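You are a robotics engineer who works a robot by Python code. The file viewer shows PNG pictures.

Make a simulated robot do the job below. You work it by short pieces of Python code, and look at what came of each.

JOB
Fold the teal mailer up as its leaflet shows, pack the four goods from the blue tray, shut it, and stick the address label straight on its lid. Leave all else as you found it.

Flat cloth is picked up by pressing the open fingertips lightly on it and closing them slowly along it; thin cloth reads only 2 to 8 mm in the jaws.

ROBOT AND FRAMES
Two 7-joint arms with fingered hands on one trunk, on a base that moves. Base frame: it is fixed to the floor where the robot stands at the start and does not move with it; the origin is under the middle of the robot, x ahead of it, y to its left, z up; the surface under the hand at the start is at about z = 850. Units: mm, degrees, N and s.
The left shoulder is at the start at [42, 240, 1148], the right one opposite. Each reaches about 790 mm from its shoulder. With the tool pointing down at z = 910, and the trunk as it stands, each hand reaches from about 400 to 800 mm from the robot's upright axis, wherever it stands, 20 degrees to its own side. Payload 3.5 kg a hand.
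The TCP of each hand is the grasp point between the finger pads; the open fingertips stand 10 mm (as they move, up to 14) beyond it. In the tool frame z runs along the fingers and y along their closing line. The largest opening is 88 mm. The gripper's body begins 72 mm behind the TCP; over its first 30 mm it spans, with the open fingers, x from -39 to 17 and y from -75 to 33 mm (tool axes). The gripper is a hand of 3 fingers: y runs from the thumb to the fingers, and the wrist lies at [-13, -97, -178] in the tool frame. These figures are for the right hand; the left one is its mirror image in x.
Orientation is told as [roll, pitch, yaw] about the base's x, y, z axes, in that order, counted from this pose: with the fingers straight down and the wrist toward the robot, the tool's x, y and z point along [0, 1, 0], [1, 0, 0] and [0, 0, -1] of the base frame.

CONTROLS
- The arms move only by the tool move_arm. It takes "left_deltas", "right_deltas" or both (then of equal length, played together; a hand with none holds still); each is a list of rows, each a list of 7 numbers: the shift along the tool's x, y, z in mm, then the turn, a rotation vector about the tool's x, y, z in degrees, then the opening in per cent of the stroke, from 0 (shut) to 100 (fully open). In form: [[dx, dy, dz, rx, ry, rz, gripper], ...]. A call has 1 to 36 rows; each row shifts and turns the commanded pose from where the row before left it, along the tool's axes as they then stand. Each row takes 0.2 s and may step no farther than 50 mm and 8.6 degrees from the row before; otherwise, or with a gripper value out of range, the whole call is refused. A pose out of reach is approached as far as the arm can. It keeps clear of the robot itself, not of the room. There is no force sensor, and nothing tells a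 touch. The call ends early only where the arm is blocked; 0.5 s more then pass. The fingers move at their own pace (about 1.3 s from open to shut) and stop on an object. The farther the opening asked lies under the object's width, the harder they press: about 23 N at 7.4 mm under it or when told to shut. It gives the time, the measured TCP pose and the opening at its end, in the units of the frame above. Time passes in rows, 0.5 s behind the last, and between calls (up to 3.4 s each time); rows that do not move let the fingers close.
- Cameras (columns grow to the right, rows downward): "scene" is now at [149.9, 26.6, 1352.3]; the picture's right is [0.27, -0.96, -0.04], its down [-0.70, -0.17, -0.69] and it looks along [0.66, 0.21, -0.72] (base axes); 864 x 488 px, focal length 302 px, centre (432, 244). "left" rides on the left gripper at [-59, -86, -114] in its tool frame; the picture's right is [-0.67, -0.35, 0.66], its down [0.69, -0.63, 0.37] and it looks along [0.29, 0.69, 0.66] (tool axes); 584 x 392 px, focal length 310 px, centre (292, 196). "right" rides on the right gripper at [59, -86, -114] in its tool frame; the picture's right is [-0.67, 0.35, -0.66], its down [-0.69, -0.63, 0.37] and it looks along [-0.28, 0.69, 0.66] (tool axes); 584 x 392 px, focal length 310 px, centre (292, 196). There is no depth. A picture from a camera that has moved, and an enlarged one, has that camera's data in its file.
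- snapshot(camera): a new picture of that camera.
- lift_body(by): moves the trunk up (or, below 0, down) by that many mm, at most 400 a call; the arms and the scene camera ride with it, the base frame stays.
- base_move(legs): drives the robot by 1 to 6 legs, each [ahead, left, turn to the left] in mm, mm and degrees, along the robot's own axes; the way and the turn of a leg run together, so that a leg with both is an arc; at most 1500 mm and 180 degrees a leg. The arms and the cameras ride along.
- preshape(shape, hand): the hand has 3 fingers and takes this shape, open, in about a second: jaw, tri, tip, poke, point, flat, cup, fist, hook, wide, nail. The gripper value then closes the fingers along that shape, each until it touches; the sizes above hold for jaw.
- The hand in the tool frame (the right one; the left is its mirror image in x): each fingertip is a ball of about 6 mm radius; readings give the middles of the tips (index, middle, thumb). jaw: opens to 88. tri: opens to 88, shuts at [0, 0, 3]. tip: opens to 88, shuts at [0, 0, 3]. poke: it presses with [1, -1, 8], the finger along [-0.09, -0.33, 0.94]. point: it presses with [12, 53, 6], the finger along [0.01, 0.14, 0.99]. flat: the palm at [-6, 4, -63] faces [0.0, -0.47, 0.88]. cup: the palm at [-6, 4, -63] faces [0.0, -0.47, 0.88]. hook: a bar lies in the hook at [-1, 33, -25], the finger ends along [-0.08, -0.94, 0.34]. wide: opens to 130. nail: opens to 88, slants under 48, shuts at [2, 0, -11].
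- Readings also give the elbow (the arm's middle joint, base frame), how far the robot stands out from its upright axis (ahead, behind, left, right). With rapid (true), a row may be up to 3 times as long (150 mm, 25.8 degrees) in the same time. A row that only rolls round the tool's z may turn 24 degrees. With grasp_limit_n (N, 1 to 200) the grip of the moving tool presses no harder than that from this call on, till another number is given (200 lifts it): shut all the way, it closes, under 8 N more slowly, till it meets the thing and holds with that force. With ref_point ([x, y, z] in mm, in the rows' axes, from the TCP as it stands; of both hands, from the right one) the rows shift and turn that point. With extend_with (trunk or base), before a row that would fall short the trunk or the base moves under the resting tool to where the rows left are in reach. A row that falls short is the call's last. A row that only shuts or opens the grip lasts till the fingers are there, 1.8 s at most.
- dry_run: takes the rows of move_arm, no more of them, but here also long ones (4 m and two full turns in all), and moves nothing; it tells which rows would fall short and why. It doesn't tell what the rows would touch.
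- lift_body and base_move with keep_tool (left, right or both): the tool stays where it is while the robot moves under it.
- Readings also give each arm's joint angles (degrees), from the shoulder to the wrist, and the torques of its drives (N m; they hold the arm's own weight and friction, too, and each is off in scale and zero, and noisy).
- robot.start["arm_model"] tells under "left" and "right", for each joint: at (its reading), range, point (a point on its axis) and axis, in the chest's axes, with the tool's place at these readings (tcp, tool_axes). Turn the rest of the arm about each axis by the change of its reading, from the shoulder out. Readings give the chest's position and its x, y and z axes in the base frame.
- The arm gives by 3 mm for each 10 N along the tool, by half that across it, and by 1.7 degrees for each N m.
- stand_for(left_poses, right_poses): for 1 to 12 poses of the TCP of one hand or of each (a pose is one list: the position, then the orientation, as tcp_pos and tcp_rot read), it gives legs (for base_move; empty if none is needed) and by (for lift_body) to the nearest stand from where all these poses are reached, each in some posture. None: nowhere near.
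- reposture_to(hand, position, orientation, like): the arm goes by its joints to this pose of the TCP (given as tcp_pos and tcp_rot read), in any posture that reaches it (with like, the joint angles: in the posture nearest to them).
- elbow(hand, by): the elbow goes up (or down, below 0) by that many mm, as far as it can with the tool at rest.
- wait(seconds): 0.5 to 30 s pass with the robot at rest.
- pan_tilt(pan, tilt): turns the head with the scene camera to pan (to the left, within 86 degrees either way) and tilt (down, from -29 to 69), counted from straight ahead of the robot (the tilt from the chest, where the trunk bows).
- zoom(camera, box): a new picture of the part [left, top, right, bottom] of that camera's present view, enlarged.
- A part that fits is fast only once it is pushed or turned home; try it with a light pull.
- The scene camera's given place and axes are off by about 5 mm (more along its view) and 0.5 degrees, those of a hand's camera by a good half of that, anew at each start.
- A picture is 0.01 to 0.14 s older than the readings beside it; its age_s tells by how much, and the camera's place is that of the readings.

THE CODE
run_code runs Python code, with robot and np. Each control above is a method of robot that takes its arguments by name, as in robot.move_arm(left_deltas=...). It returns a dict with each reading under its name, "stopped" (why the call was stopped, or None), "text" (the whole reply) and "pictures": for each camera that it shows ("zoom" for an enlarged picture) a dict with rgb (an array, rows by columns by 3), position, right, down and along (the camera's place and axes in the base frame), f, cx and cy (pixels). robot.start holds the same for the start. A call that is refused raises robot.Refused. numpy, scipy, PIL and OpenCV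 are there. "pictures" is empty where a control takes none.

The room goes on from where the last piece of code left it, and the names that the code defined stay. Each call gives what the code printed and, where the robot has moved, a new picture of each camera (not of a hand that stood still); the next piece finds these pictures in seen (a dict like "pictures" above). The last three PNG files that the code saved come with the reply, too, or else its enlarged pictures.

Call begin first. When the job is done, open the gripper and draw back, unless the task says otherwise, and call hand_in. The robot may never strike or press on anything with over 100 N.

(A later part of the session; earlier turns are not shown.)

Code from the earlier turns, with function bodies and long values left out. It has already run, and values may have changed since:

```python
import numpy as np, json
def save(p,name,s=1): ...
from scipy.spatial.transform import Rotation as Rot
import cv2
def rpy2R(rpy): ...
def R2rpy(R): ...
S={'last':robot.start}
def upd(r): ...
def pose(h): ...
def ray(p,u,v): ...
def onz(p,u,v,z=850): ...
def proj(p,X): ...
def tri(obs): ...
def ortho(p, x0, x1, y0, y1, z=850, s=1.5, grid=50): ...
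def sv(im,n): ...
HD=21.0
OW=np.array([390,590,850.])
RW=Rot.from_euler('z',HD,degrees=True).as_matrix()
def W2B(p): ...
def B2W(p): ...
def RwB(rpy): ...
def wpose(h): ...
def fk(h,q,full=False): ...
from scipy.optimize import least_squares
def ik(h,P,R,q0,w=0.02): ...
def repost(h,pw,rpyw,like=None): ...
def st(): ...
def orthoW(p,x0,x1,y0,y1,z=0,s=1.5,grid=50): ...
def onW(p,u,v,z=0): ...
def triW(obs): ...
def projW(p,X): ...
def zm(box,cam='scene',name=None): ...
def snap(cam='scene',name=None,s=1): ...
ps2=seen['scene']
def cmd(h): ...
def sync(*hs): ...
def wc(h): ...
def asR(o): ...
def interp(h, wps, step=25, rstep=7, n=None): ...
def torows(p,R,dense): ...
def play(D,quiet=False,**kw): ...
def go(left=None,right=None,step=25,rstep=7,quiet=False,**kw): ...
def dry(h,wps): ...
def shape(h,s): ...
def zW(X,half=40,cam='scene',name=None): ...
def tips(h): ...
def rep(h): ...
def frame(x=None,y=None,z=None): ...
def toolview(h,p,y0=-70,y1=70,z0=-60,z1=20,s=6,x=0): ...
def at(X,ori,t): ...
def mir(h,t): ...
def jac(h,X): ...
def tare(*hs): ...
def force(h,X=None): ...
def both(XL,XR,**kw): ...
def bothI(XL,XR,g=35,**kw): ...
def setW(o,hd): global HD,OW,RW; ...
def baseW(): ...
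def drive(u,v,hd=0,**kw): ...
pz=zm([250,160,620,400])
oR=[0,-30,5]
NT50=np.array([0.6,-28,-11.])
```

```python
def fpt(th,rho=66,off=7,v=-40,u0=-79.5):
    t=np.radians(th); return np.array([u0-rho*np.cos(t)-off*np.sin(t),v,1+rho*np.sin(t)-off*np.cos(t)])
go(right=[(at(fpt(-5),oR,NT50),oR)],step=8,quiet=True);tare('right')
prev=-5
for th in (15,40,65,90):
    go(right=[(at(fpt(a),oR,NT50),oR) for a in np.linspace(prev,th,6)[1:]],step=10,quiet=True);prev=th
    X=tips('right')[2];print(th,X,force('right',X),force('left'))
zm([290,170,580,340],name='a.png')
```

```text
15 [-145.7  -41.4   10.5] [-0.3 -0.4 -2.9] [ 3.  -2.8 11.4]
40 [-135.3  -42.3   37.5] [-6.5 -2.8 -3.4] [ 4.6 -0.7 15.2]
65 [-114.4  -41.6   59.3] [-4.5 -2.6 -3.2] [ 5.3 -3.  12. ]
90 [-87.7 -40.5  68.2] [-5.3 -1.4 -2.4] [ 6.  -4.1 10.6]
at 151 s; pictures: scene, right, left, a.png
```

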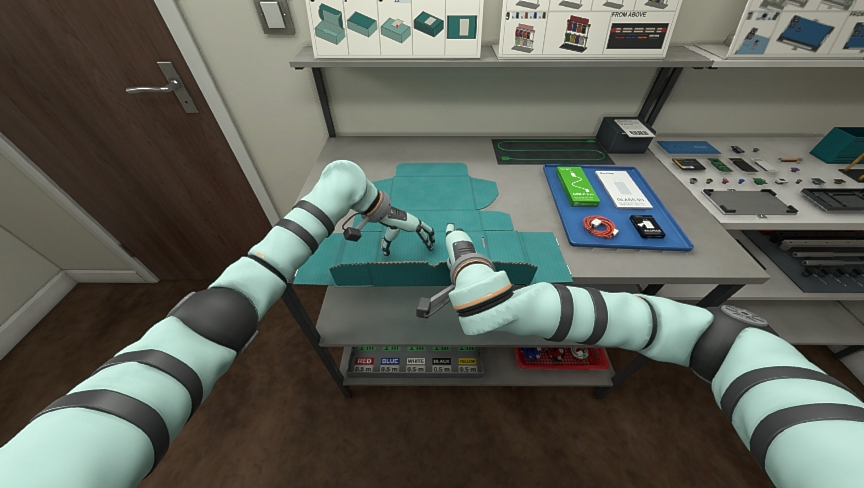

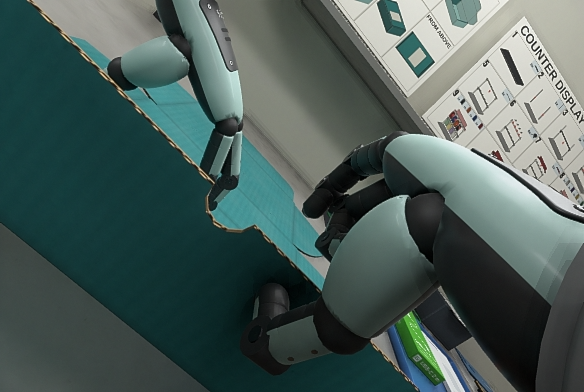

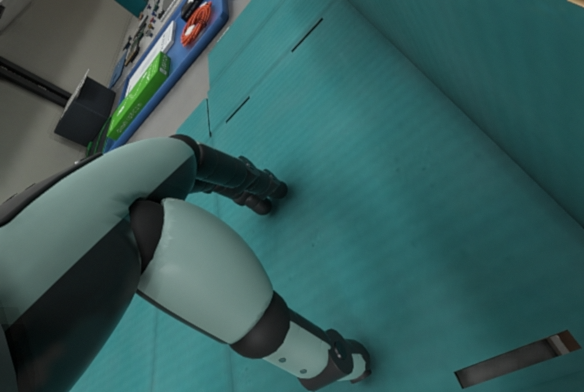

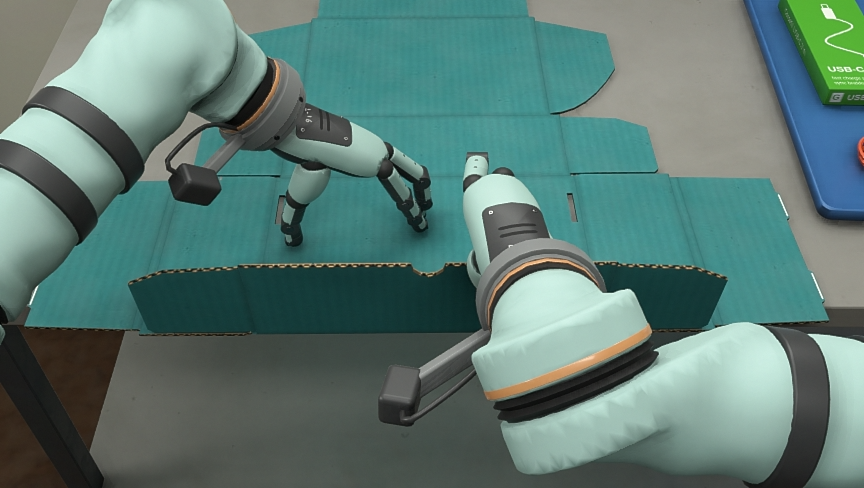

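```python
def hinge(p,ax,deg):
    R=Rot.from_rotvec(np.array(ax,float)*np.radians(deg)).as_matrix();T=np.eye(4);T[:3,:3]=R;p=np.array([p[0],p[1],0.]);T[:3,3]=p-R@p;return T
BX=dict(u=0,v=0,yaw=0.3,z=1,roll=0,pitch=0,f=0,b=0,lid=0,tuck=0,dl=0,dr=0,efl=0,efr=0,ebl=0,ebr=0,sl=0,sr=0,tl=0,tr=0,il=0,ir=0)
def panels(B=None,**kw):
    B=dict(B or BX);B.update(kw)
    T0=np.eye(4);T0[:3,:3]=Rot.from_euler('xyz',[B['roll'],B['pitch'],B['yaw']],degrees=True).as_matrix();T0[:3,3]=[B['u'],B['v'],B['z']]
    P={};P['floor']=(T0,[(-80,-123.5),(-80,123.5),(80,123.5),(80,-123.5)])
    Tf=T0@hinge((-80,0),(0,1,0),B['f']);P['f']=(Tf,[(-80,-121),(-80,121),(-158,121),(-158,10),(-147,0),(-158,-10),(-158,-121)])
    Tb=T0@hinge((80,0),(0,-1,0),B['b']);P['b']=(Tb,[(80,-121),(80,121),(157,121),(157,-121)])
    Tl=Tb@hinge((158,0),(0,-1,0),B['lid']);P['lid']=(Tl,[(158,-113),(158,113),(313,113),(313,-113)])
    P['tuck']=(Tl@hinge((313,0),(0,-1,0),B['tuck']),[(313,-108),(313,108),(366,108),(380,102),(386,88),(386,-88),(380,-102),(366,-108)])
    for s,c in ((1,'l'),(-1,'r')):
        m=lambda L:[(a,s*b) for a,b in L]
        P['ef'+c]=(Tf@hinge((0,s*121),(s,0,0),B['ef'+c]),m([(-82,121),(-82,195.5),(-140,195.5),(-152,171),(-156,121)]))
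        P['eb'+c]=(Tb@hinge((0,s*121),(s,0,0),B['eb'+c]),m([(82,121),(82,195.5),(140,195.5),(152,171),(156,121)]))
        P['d'+c]=(Tl@hinge((0,s*113),(s,0,0),B['d'+c]),m([(160,113),(165,131),(178,148),(198,165),(225,181.5),(282,181.5),(305,113)]))
        Ts=T0@hinge((0,s*123.5),(s,0,0),B['s'+c]);P['s'+c]=(Ts,m([(-81,123.5),(-81,202),(81,202),(81,123.5)]))
        Tt=Ts@hinge((0,s*202),(s,0,0),B['t'+c]);P['t'+c]=(Tt,m([(-76,202),(-76,208.5),(76,208.5),(76,202)]))
        P['i'+c]=(Tt@hinge((0,s*208.5),(s,0,0),B['i'+c]),m([(-76,208.5),(-74,285),(74,285),(76,208.5)]))
    return P
def bp(name,u,v,n=0,**kw):
    T=panels(**kw)[name][0]; return (T@np.array([u,v,n,1.]))[:3]
def overlay(p,names=None,col=(255,255,0),im=None,s=1,**kw):
    if im is None:
        im=np.ascontiguousarray(np.asarray(p['rgb']).astype(np.uint8)).copy()
        if s!=1: im=cv2.resize(im,None,fx=s,fy=s,interpolation=cv2.INTER_CUBIC)
    for k,(T,poly) in panels(**kw).items():
        if names and k not in names: continue
        X=np.array([(T@np.array([a,b,0,1.]))[:3] for a,b in poly])
        if np.min((X@RW.T+OW-p['position'])@p['along'])<10: continue
        uv=projW(p,X)*s-0.5
        cv2.polylines(im,[np.round(uv*16).astype(np.int32)],True,col,1,cv2.LINE_AA,4)
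    return im
def fit(obs,keys,upd_=True):
    # obs: (pic,panel,u,v,px,py)
    def f(x):
        kw=dict(zip(keys,x));return np.concatenate([(projW(p,bp(n,u,v,**kw))-[a,b])/p['f']*np.linalg.norm(W2B(bp(n,u,v))-p['position']) for p,n,u,v,a,b in obs])
    s=least_squares(f,[BX[k] for k in keys])
    res=dict(zip(keys,[round(float(x),1) for x in s.x]))
    if upd_: BX.update(res)
    print(res,'res mm',s.fun.round(1)); return res
go(right=[(at(fpt(a),oR,NT50),oR) for a in (80,70,60,50,40)],step=10,quiet=True);print(force('right',tips('right')[2]))
pz=zm([290,170,580,340]);BX['f']=60
sv(overlay(pz,s=1.5),'a.png')
```

```text
[-0.3 -0.5  1.1]
at 155 s; pictures: scene, right, left, a.png
```

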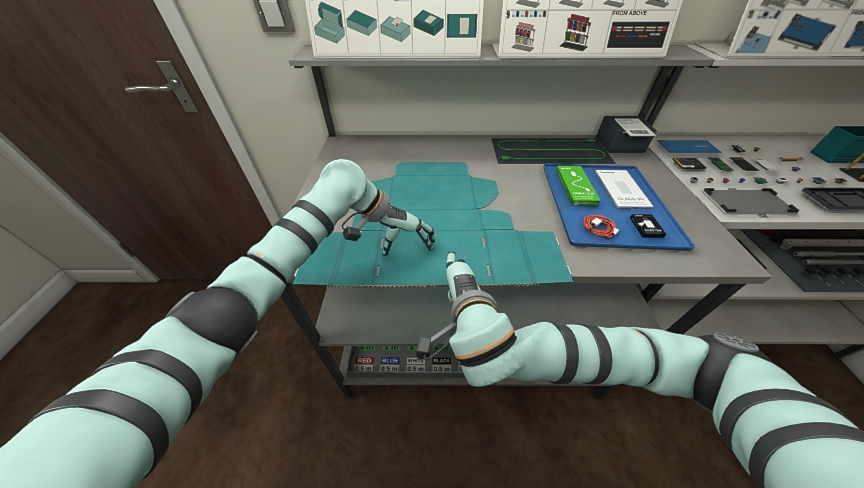

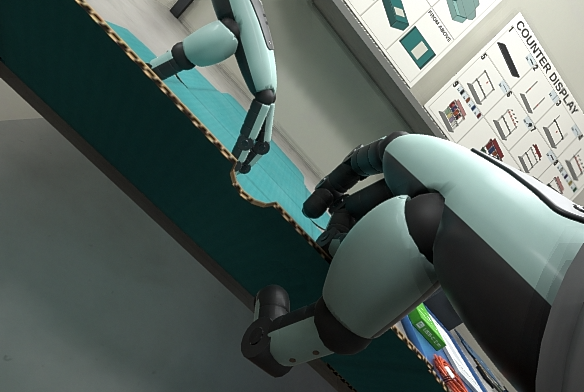

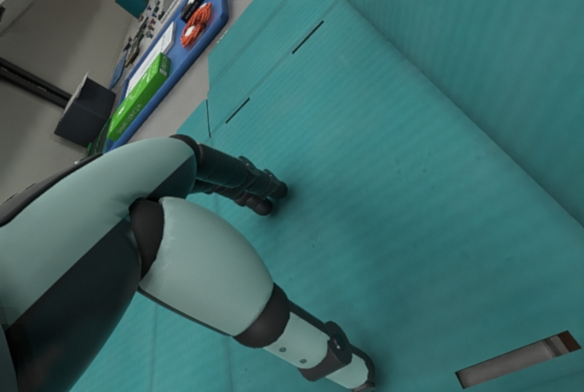

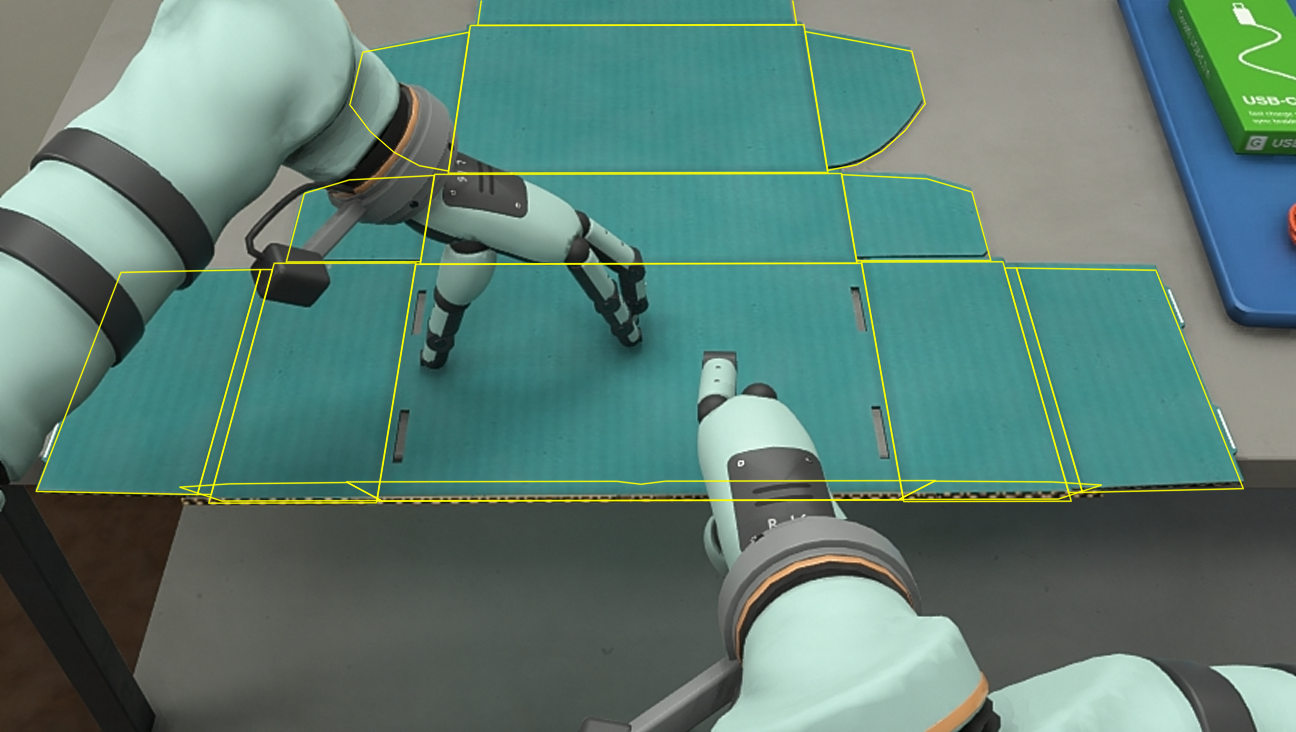

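```python
go(right=[(at(fpt(a),oR,NT50),oR) for a in np.arange(50,126,7.5)],step=10,quiet=True);print(force('right',tips('right')[2]),force('left'))
pz=zm([290,170,580,340]); sv(overlay(pz,s=1.5,f=125),'a.png')
go(right=[(at(fpt(a),oR,NT50),oR) for a in np.arange(115,60,-10)],step=14,quiet=True);print(force('right',tips('right')[2]))
pz=zm([290,170,580,340]); sv(overlay(pz,s=1.5,f=90),'b.png')
```

```text
[-5.1 -0.8 -0.1] [ 5.6 -4.6  8.5]
[-0.2 -0.5  0.3]
at 159 s; pictures: scene, right, a.png, b.png
```

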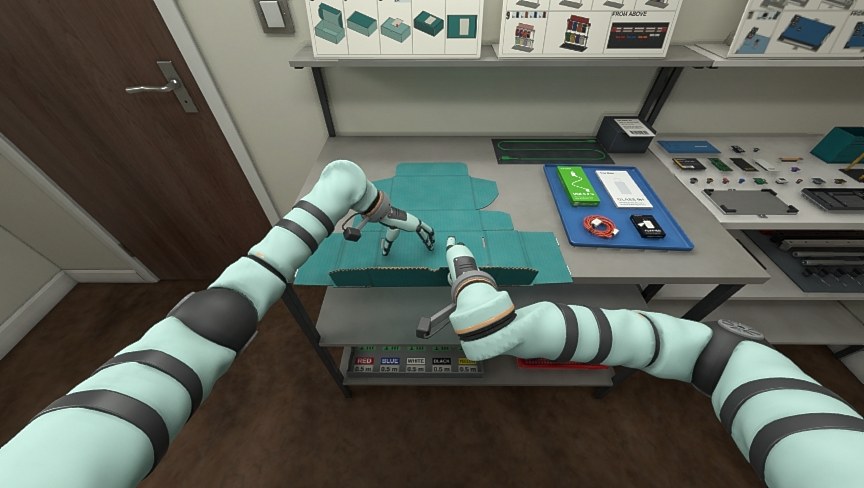

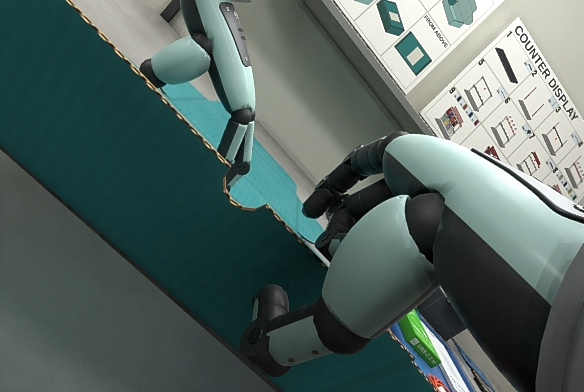

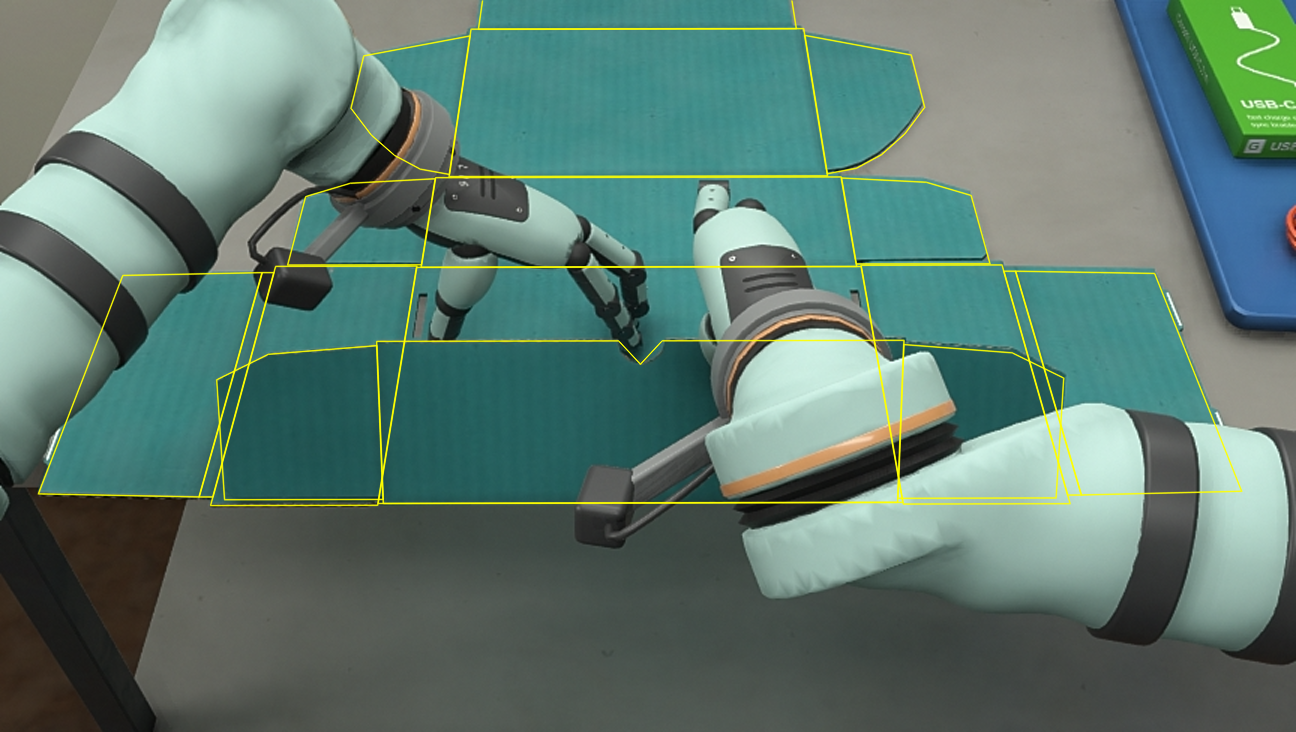

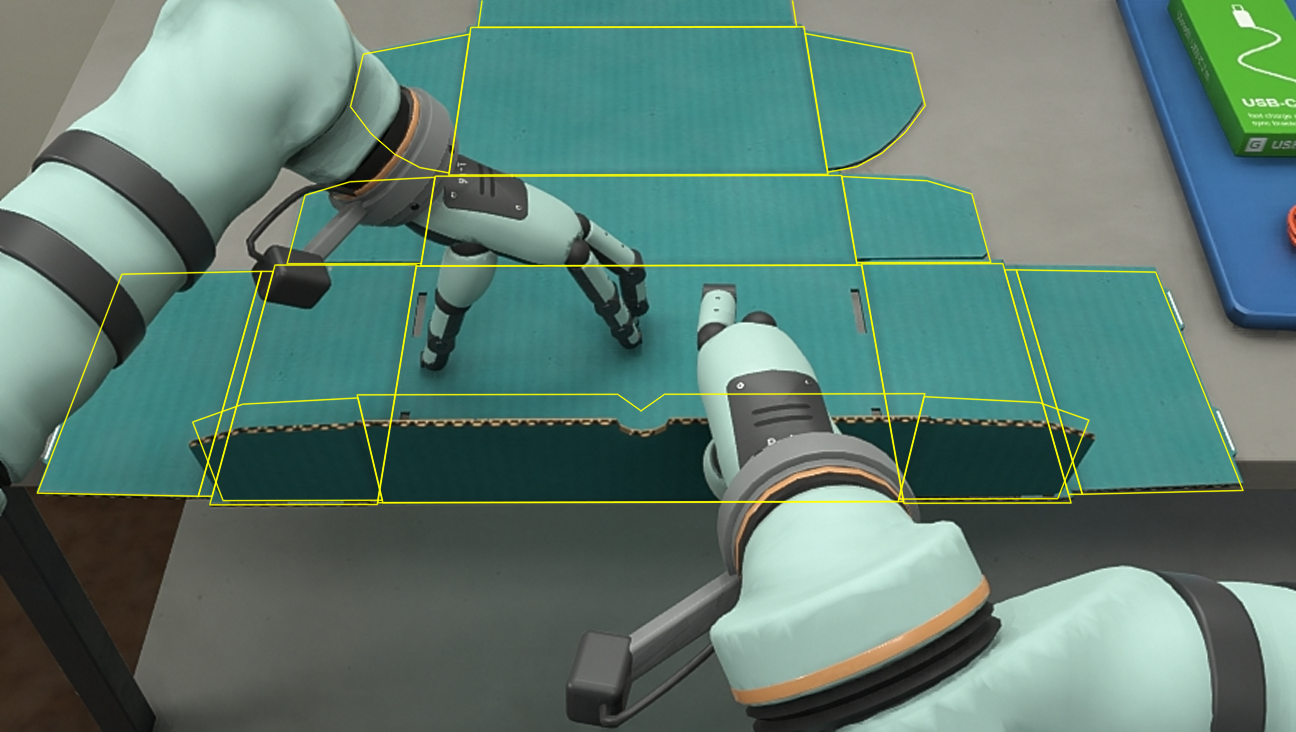

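```python
go(right=[(at(fpt(a),oR,NT50),oR) for a in np.linspace(75,136,9)],step=10,quiet=True);print(force('right',tips('right')[2]),force('left'))
go(right=[(at(fpt(a),oR,NT50),oR) for a in np.arange(125,70,-10)],step=14,quiet=True)
go(right=[(at(fpt(75)+[0,0,60],oR,NT50),oR),([-110,-200,170],[0,-10,20])],step=25,quiet=True)
pz=zm([290,170,580,340]); sv(overlay(pz,s=1.5,f=90),'b.png')
pr=snap('right');sv(overlay(pr,s=2,f=90),'a.png')
```

```text
[-6.7 -1.8  1.3] [ 4.8 -3.7  9.1]
at 166 s; pictures: scene, right, b.png, a.png
```

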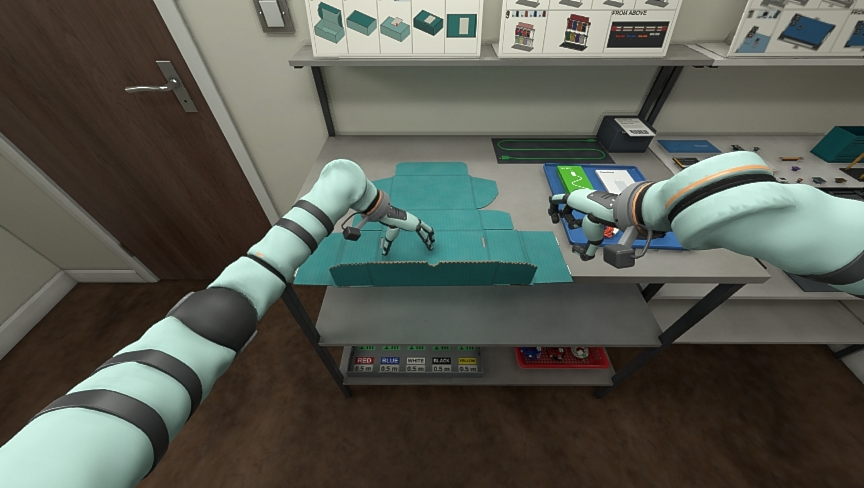

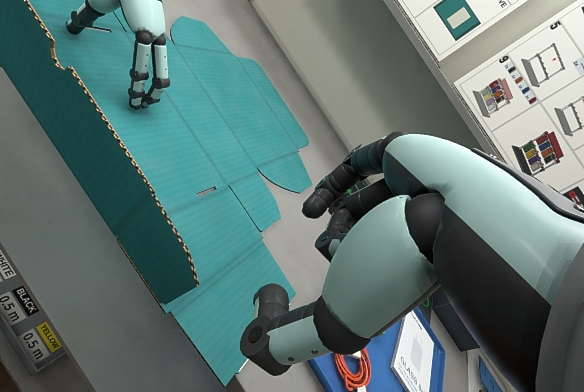

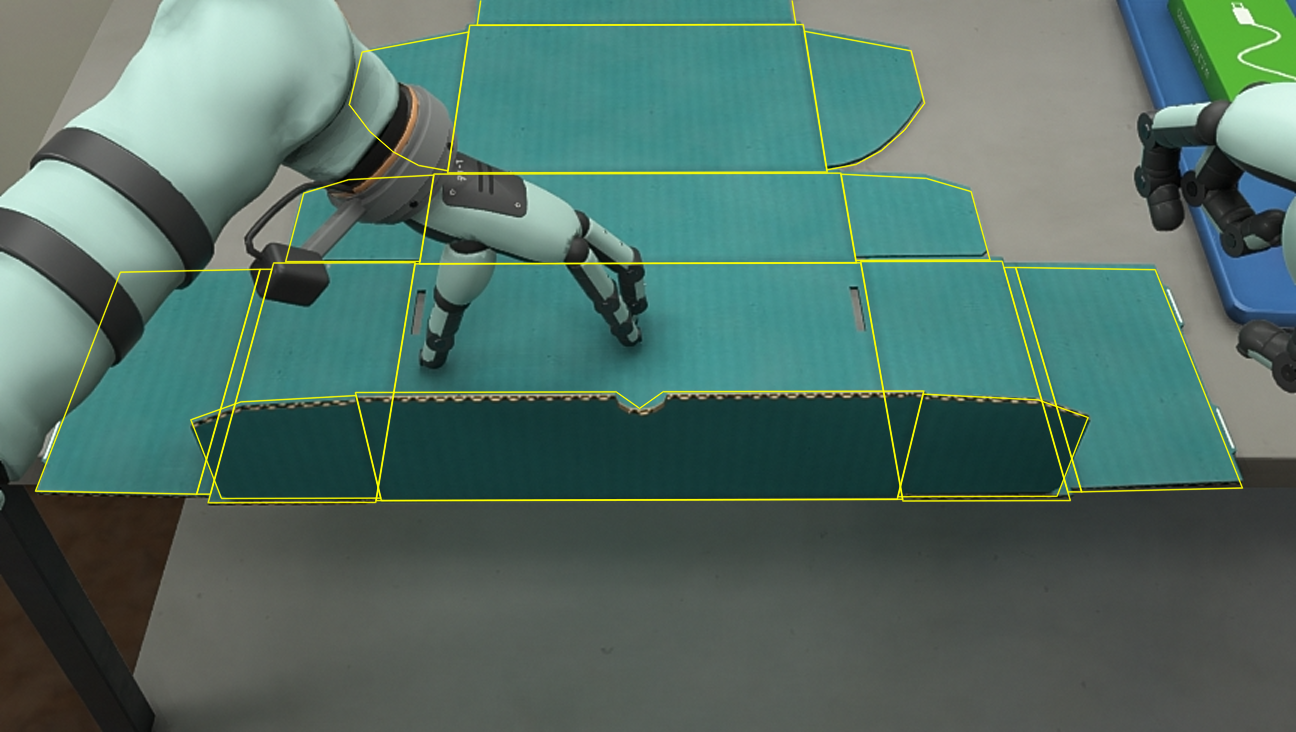

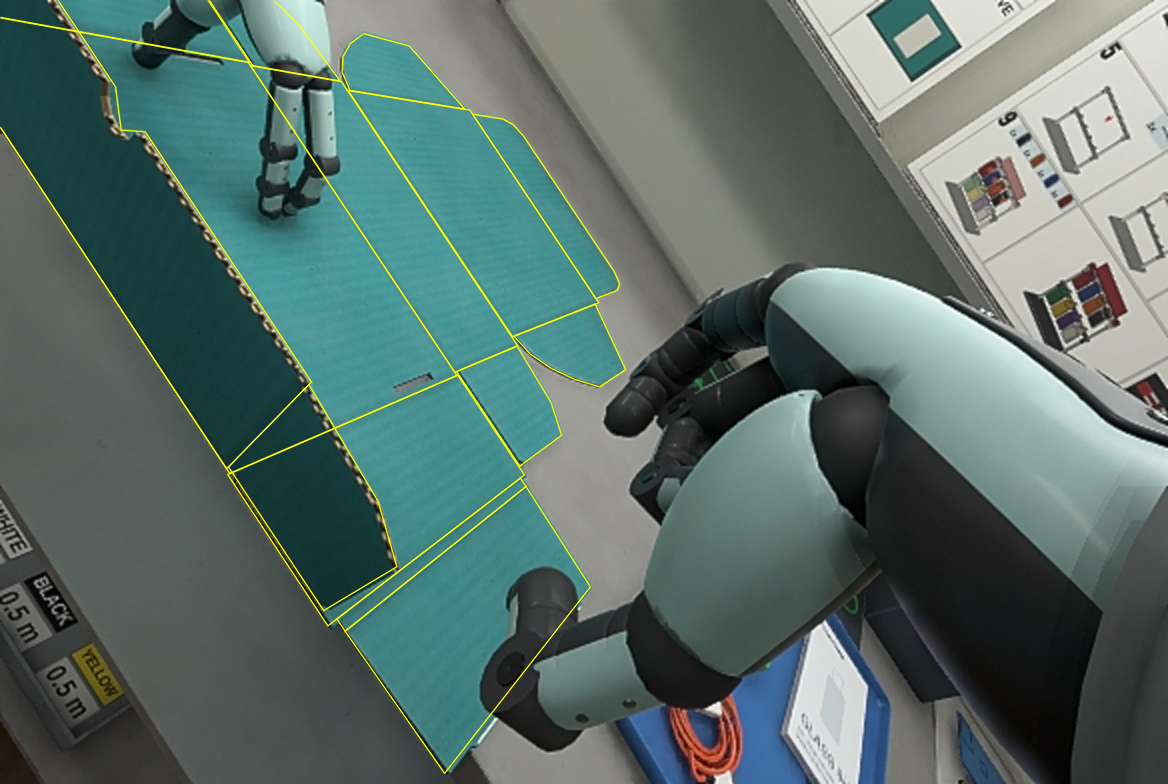

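```python
BX['f']=89
cam=B2W(seen['scene']['position']);P=np.array([-130,-160,200.])
d=cam-(P+[0,-50,60]);d/=np.linalg.norm(d)
Rv=frame(x=d,y=np.array([0.3,1,0.3]));print(R2rpy(Rv))
go(right=[(P,Rv,100)],step=40)
upd(robot.pan_tilt(pan=-30,tilt=30))
ims=[]
for s,g in (('jaw',100),('jaw',30),('flat',100),('point',100)):
    shape('right',s)
    if g!=100: go(right=[(None,None,g)],quiet=True)
    p=zW(P+Rv@[0,-40,-90],150); im=toolview('right',p,y0=-190,y1=110,z0=-250,z1=20,s=2.2);ims.append(im)
sv(np.vstack([np.hstack(ims[:2]),np.hstack(ims[2:])]),'a.png')
```

```text
[32.8 -4.  53.3]
right at [-131.8 -158.5  202.4] [32.9 -3.9 53.6] err [-1.8  1.5  2.4] [-0.1  0.1  0.3] w 87.3 q [ 62.  68. -36. 100. 144. -82.  20.]
at 175 s; pictures: scene, right, a.png
```

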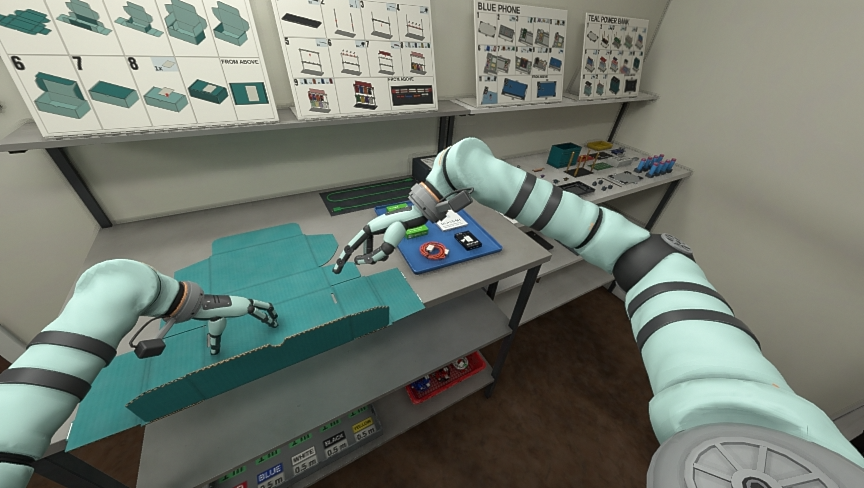

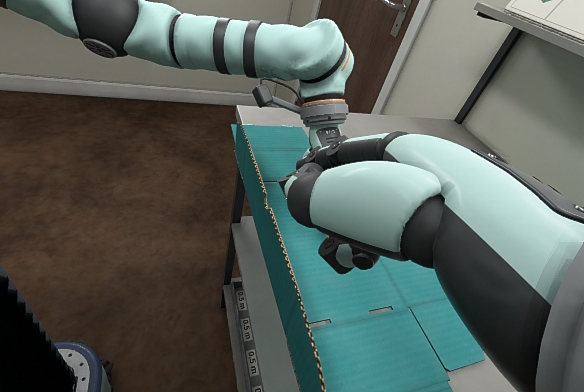

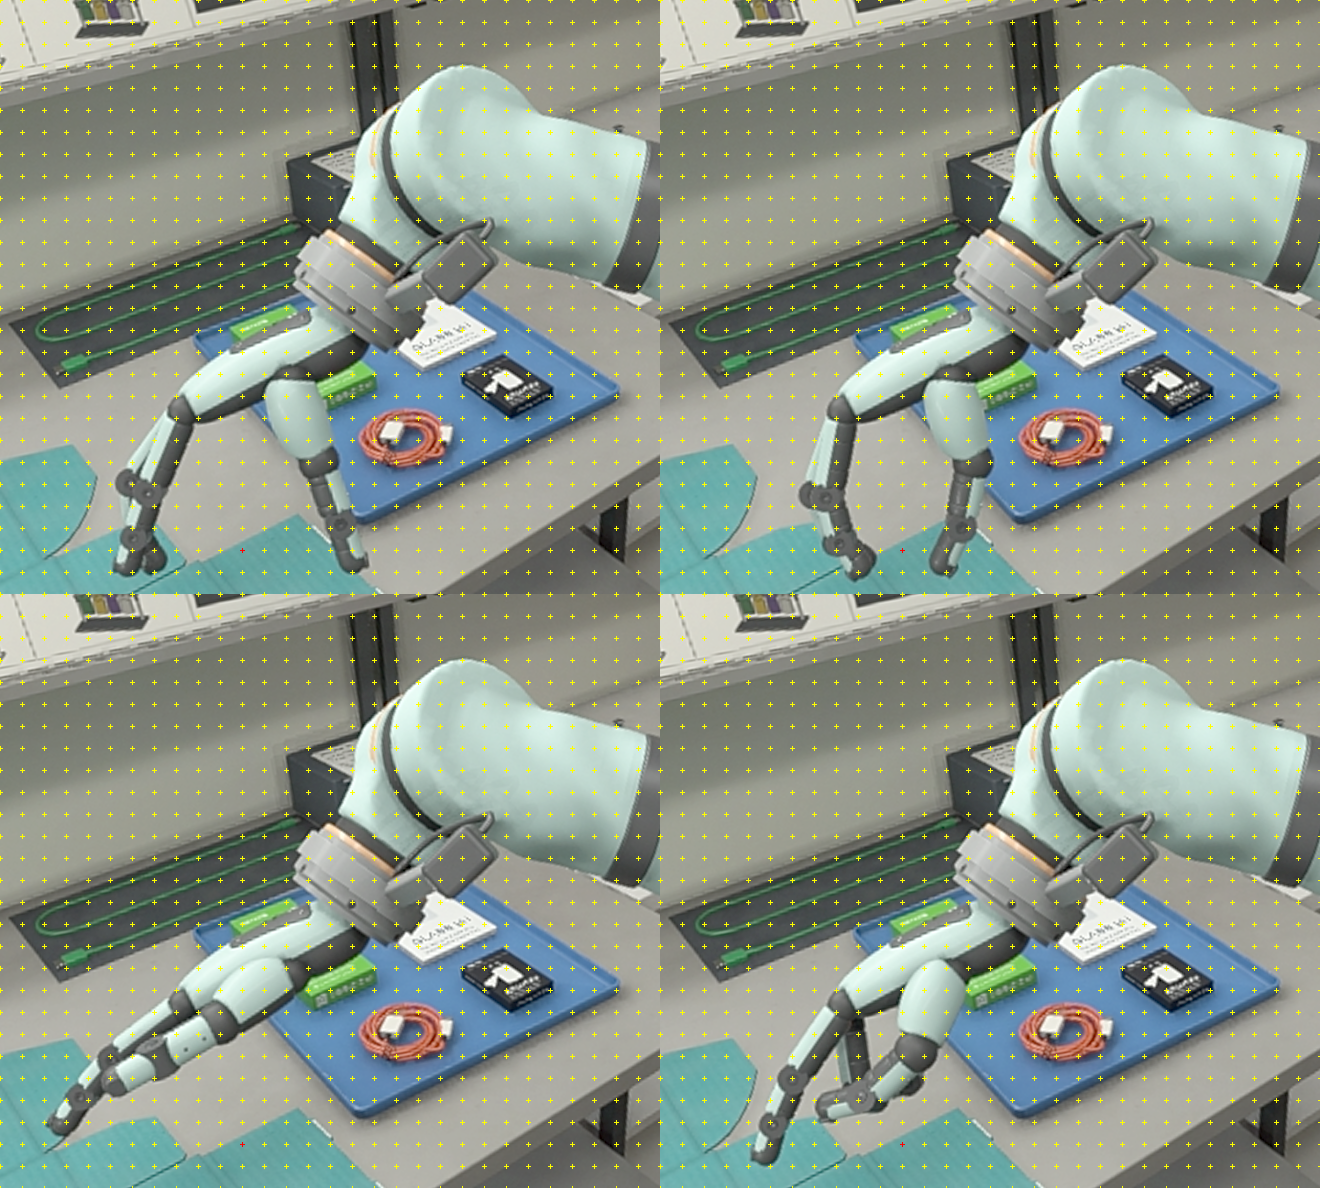

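```python
shape('right','jaw')
go(left=[([15,55,40],None),([0,70,130],None),([-100,260,200],[0,0,-40])],right=[([-150,-230,220],[0,0,30])],step=30)
drive(-420,240,-22)
upd(robot.pan_tilt(pan=-8,tilt=42)); st()
pz=zm([230,100,690,400]); sv(overlay(pz,s=1.5),'a.png')
```

```text
left at [-100.   259.3  199.7] [  0.   0. -40.] err [ 0.  -0.7 -0.3] [0. 0. 0.] w 86.4 q [  50.   66.  -13.  111.  113. -101.   35.]
right at [-152.  -229.2  220.6] [ 0.1  0.1 29.9] err [-2.   0.8  0.6] [ 0.   0.1 -0.1] w 82.6 q [ 67.  90. -38. 127. 111. -78.  52.]
base [-416.7  242.8  -22.6] None
left W [137.6 287.6 200.3] [  0.   -0.1 -62.9] w 86.4 jaw q [  50.   66.  -13.  111.  113. -101.   35.] elb [-18. 600. 239.]
right W [ -98.4 -142.7  220.2] [0.2 0.1 7.2] w 82.6 jaw q [ 67.  90. -38. 127. 111. -78.  52.] elb [-446. -305.  348.]
t 184.8 stopped None chest [-405.2  235.6  298.1]
at 185 s; pictures: scene, right, left, a.png
```

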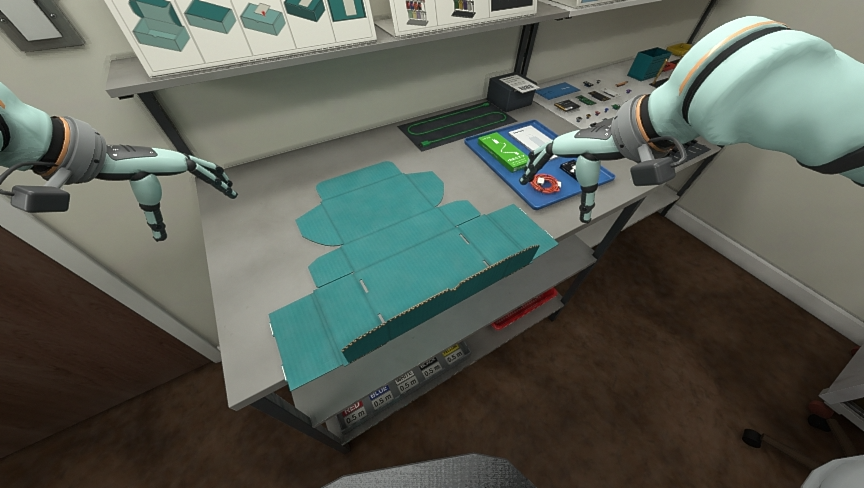

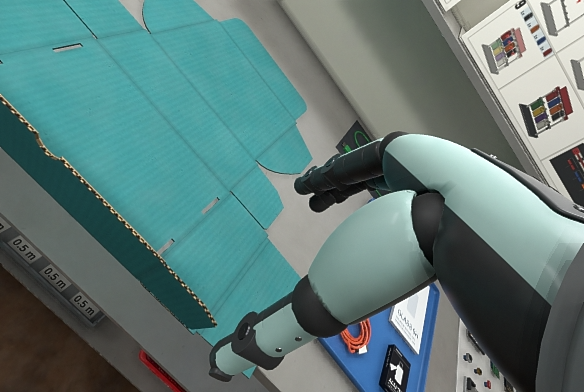

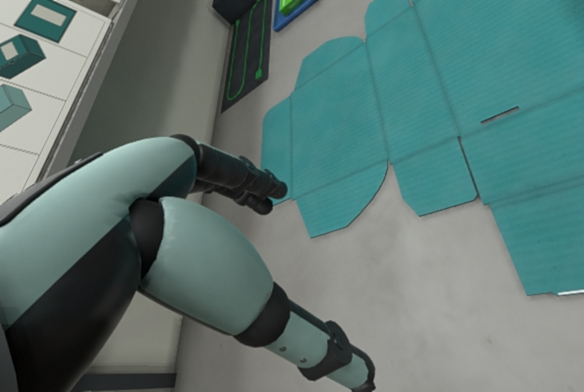

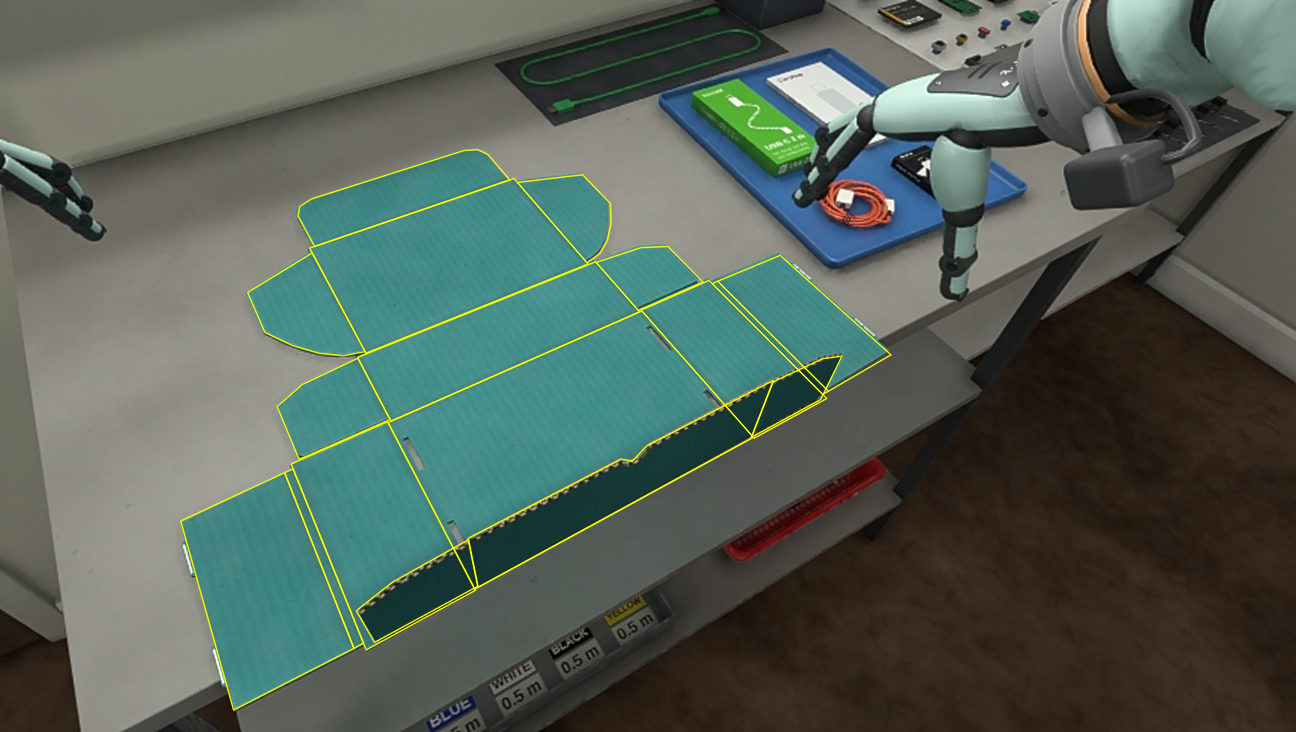

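```python
ps3=seen['scene']
print('shelf',triW([(ps2,305,101),(ps3,108,93)]), 'table back-left',onW(ps2,349,173),'front-left',onW(ps3,229,405))
def Ry_(a): return Rot.from_euler('y',a,degrees=True).as_matrix()
def Rx_(a): return Rot.from_euler('x',a,degrees=True).as_matrix()
def Rz_(a): return Rot.from_euler('z',a,degrees=True).as_matrix()
Sp=frame(z=[0,-1,0],y=[0,0,-1])
Th=frame(z=[0,0,-1],y=[0,-1,0])
def lidpt(th,d,v,off=0):
    t=np.radians(th);return np.array([80+d*np.cos(t)+off*np.sin(t),v,1+d*np.sin(t)-off*np.cos(t)])
print(R2rpy(Sp))
for nm,Rb in (('spat',Sp),('thumb',Rx_(-30)@Th)):
    w=[([150,300,200],Rb)]+[(lidpt(a,160,170,-30),Ry_(-a)@Rb) for a in (12,40,70,100)]
    print(nm,dry('left',w))
print(dry('right',[([-80,-20,130],[0,0,0]),([-80,-20,62],None),([-100,-20,52],[0,-15,0]),([-25,0,150],[0,0,60]),([-25,0,7],None)]))
```

```text
shelf (array([427.7, 367.8, 262.3]), [0.5, 0.5]) table back-left [553.8 360.8   0. ] front-left [-49.4 366.3   0. ]
solution.py:74: UserWarning: Gimbal lock detected. Setting third angle to zero since it is not possible to uniquely determine all angles.
[-90.  90.   0.]
spat every row is in reach
left fingertips at the last pose, as now bent (base frame): [[303.0, 741.0, 1016.0], [306.0, 741.0, 1002.0], [207.0, 724.0, 994.0]]
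thumb every row is in reach
left fingertips at the last pose, as now bent (base frame): [[243.0, 688.0, 993.0], [241.0, 686.0, 1007.0], [273.0, 781.0, 1007.0]]
every row is in reach
right fingertips at the last pose, as now bent (base frame): [[253.0, 607.0, 855.0], [266.0, 602.0, 854.0], [224.0, 511.0, 856.0]]
at 185 s; pictures: scene
```

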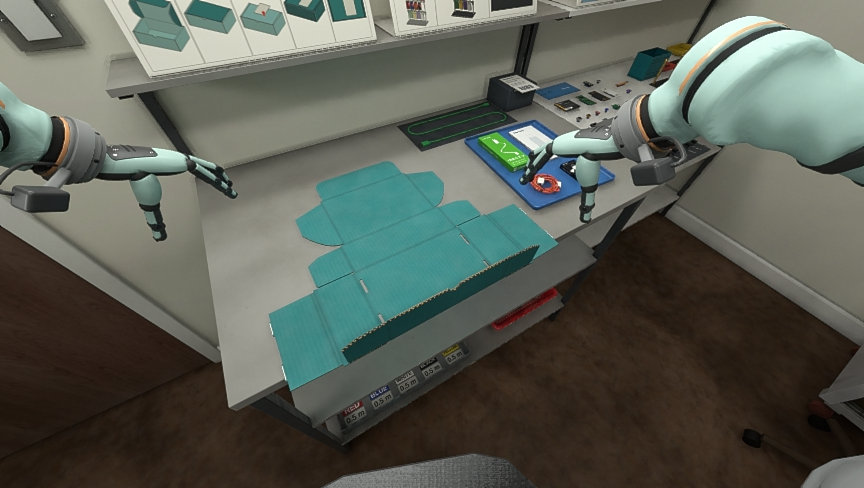

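```python
go(right=[([-81,-35,140],[0,0,0],45)],step=30)
go(right=[([-81,-35,60],None)],step=20)
go(left=[([150,300,220],Sp,75)],step=30)
st()
```

```text
right at [-80.6 -37.5 139.3] [0.1 0.  0.1] err [ 0.4 -2.5 -0.7] [0.1 0.  0.1] w 39.1 q [ 73.  68. -55. 138.  87. -93.  92.]
right at [-79.9 -36.2  57.9] [0.1 0.  0.1] err [ 1.1 -1.2 -2.1] [0.1 0.  0.1] w 39.1 q [ 61.  63. -60. 136.  68. -88.  90.]
left at [150.9 298.9 219.7] [ 37.9  89.6 127.7] err [ 0.9 -1.1 -0.3] [ 0.3  0.2 -0.2] w 67.8 q [ 41.  92. -30. 105. 152. -63. 141.]
left W [150.9 298.9 219.7] [ 37.9  89.6 127.7] w 67.8 jaw q [ 41.  92. -30. 105. 152. -63. 141.] elb [-80. 672. 317.]
right W [-80.  -35.6  59.2] [0.1 0.1 0.2] w 39.1 jaw q [ 61.  63. -60. 136.  69. -88.  90.] elb [-346. -283.  238.]
t 193.6 stopped None chest [-404.8  236.3  297.7]
at 194 s; pictures: scene, right, left
```

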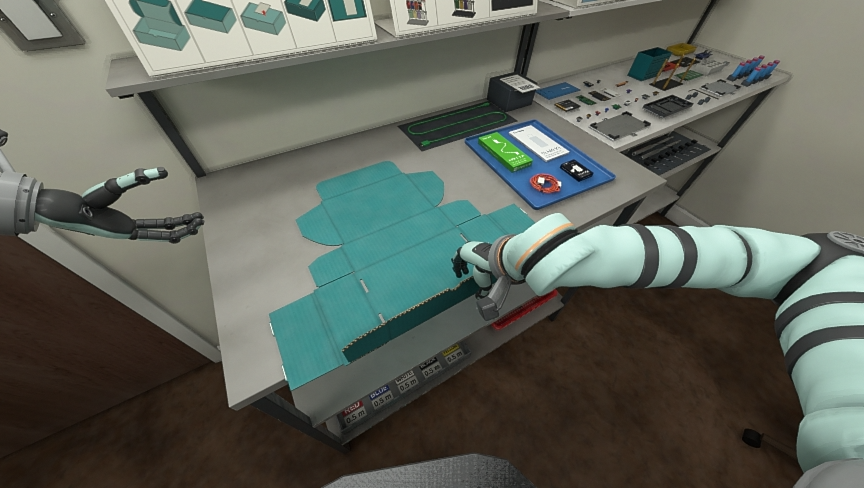

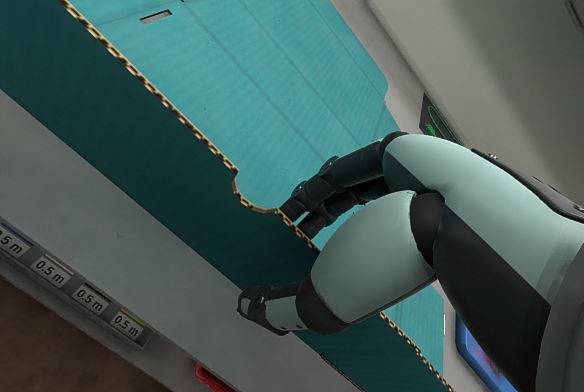

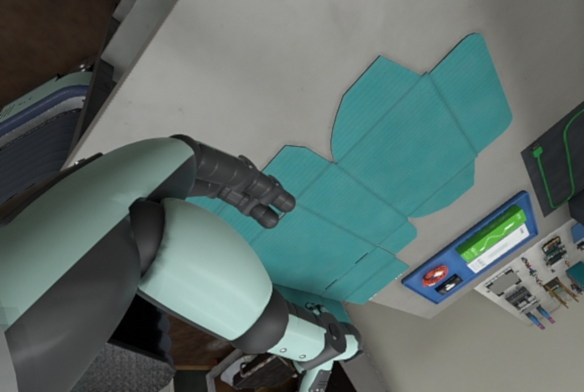

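```python
r=go(right=[(None,None,0)]);tare('right')
piv=np.array([-56,-35,0.]);rel=np.array([-25,0,60.])
def tiltp(a): return (piv+Ry_(-a)@rel+[0,0,-min(a,6)*0.25],[0,-a,0])
go(right=[tiltp(a) for a in np.arange(1.5,14.1,1.25)]);print(force('right'))
pz=zm([230,100,690,400]); c=piv+Ry_(-14)@np.array([56,35,1.]); sv(overlay(pz,s=1.5,pitch=-14,u=c[0],z=c[2],b=-5,lid=-2),'a.png')
```

```text
right at [-80.  -35.6  59.3] [0.1 0.1 0.2] err [ 1.  -0.6 -0.7] [0.1 0.1 0.2] w 0.0 q [ 61.  63. -60. 136.  69. -88.  90.]
right at [-94.7 -36.1  53.2] [  0.1 -14.1   0.2] err [ 0.  -1.1  2.5] [ 0.1 -0.1  0.2] w 0.0 q [ 48.  66. -58. 144.  42. -82.  93.]
[2.7 0.6 3.1]
at 198 s; pictures: scene, right, left, a.png
```

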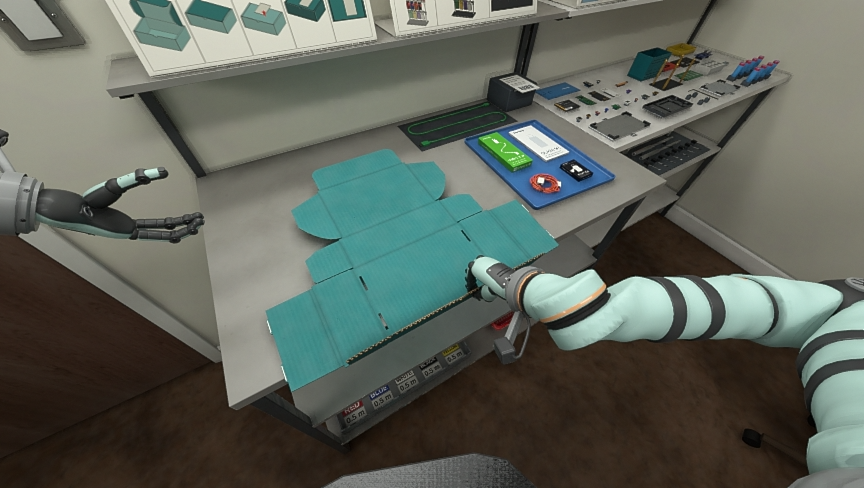

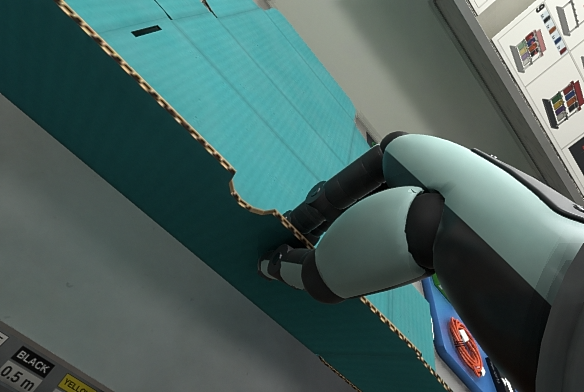

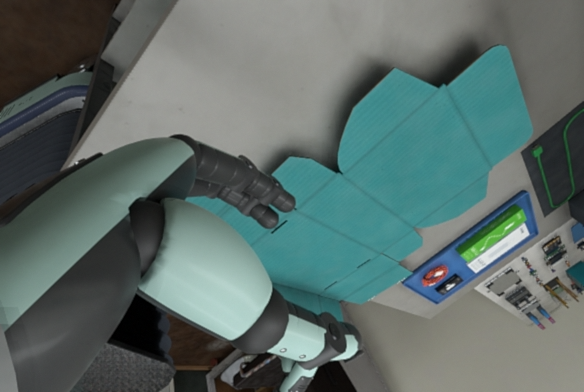

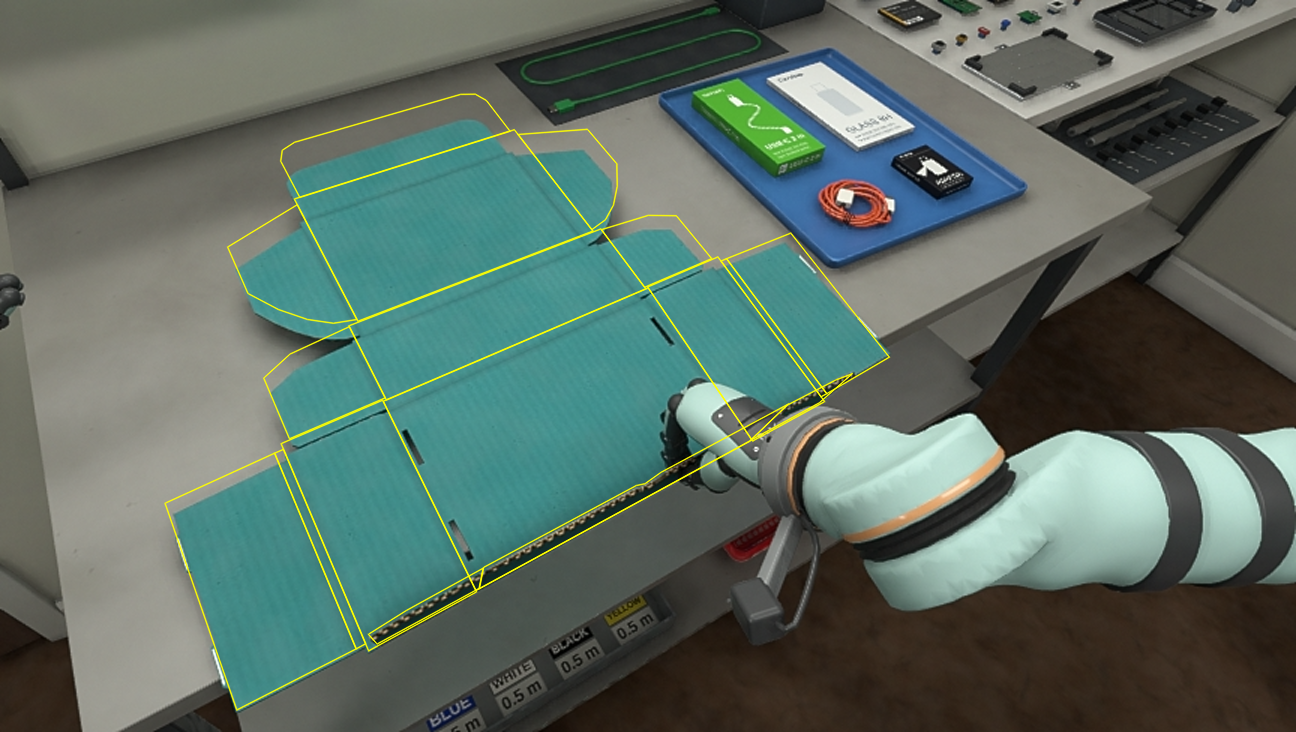

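```python
p,_=wc('right')
go(right=[(p+[-2,0,-1.5],None),(p+[-4,0,-3],None)]);print(force('right'))
go(left=[([225,260,150],Sp,75),([225,225,68],Sp,75)],step=25)
print(tips('left'))
pz=zm([230,100,690,400]); c=piv+Ry_(-14)@np.array([56,35,1.]); sv(overlay(pz,s=1.5,pitch=-14,u=c[0],z=c[2],b=-5,lid=-2),'a.png')
pl=snap('left');sv(overlay(pl,s=2,pitch=-14,u=c[0],z=c[2],b=-5,lid=-2),'b.png')
```

```text
right at [-97.8 -35.4  49.9] [  0.2 -14.4   0.3] err [ 1.  -0.4  2.2] [ 0.2 -0.4  0.3] w 0.0 q [ 47.  66. -58. 144.  41. -82.  93.]
[4.5 2.5 2.3]
left at [224.4 224.6  66.6] [ 44.8  89.8 134.9] err [-0.6 -0.4 -1.4] [0.1 0.1 0.1] w 67.8 q [ 49.  62. -42.  78. 135. -63. 132.]
[[229.4 220.7  27.6]
 [215.2 221.7  27.1]
 [224.3 221.8 106.8]]
at 201 s; pictures: scene, right, left, a.png, b.png
```

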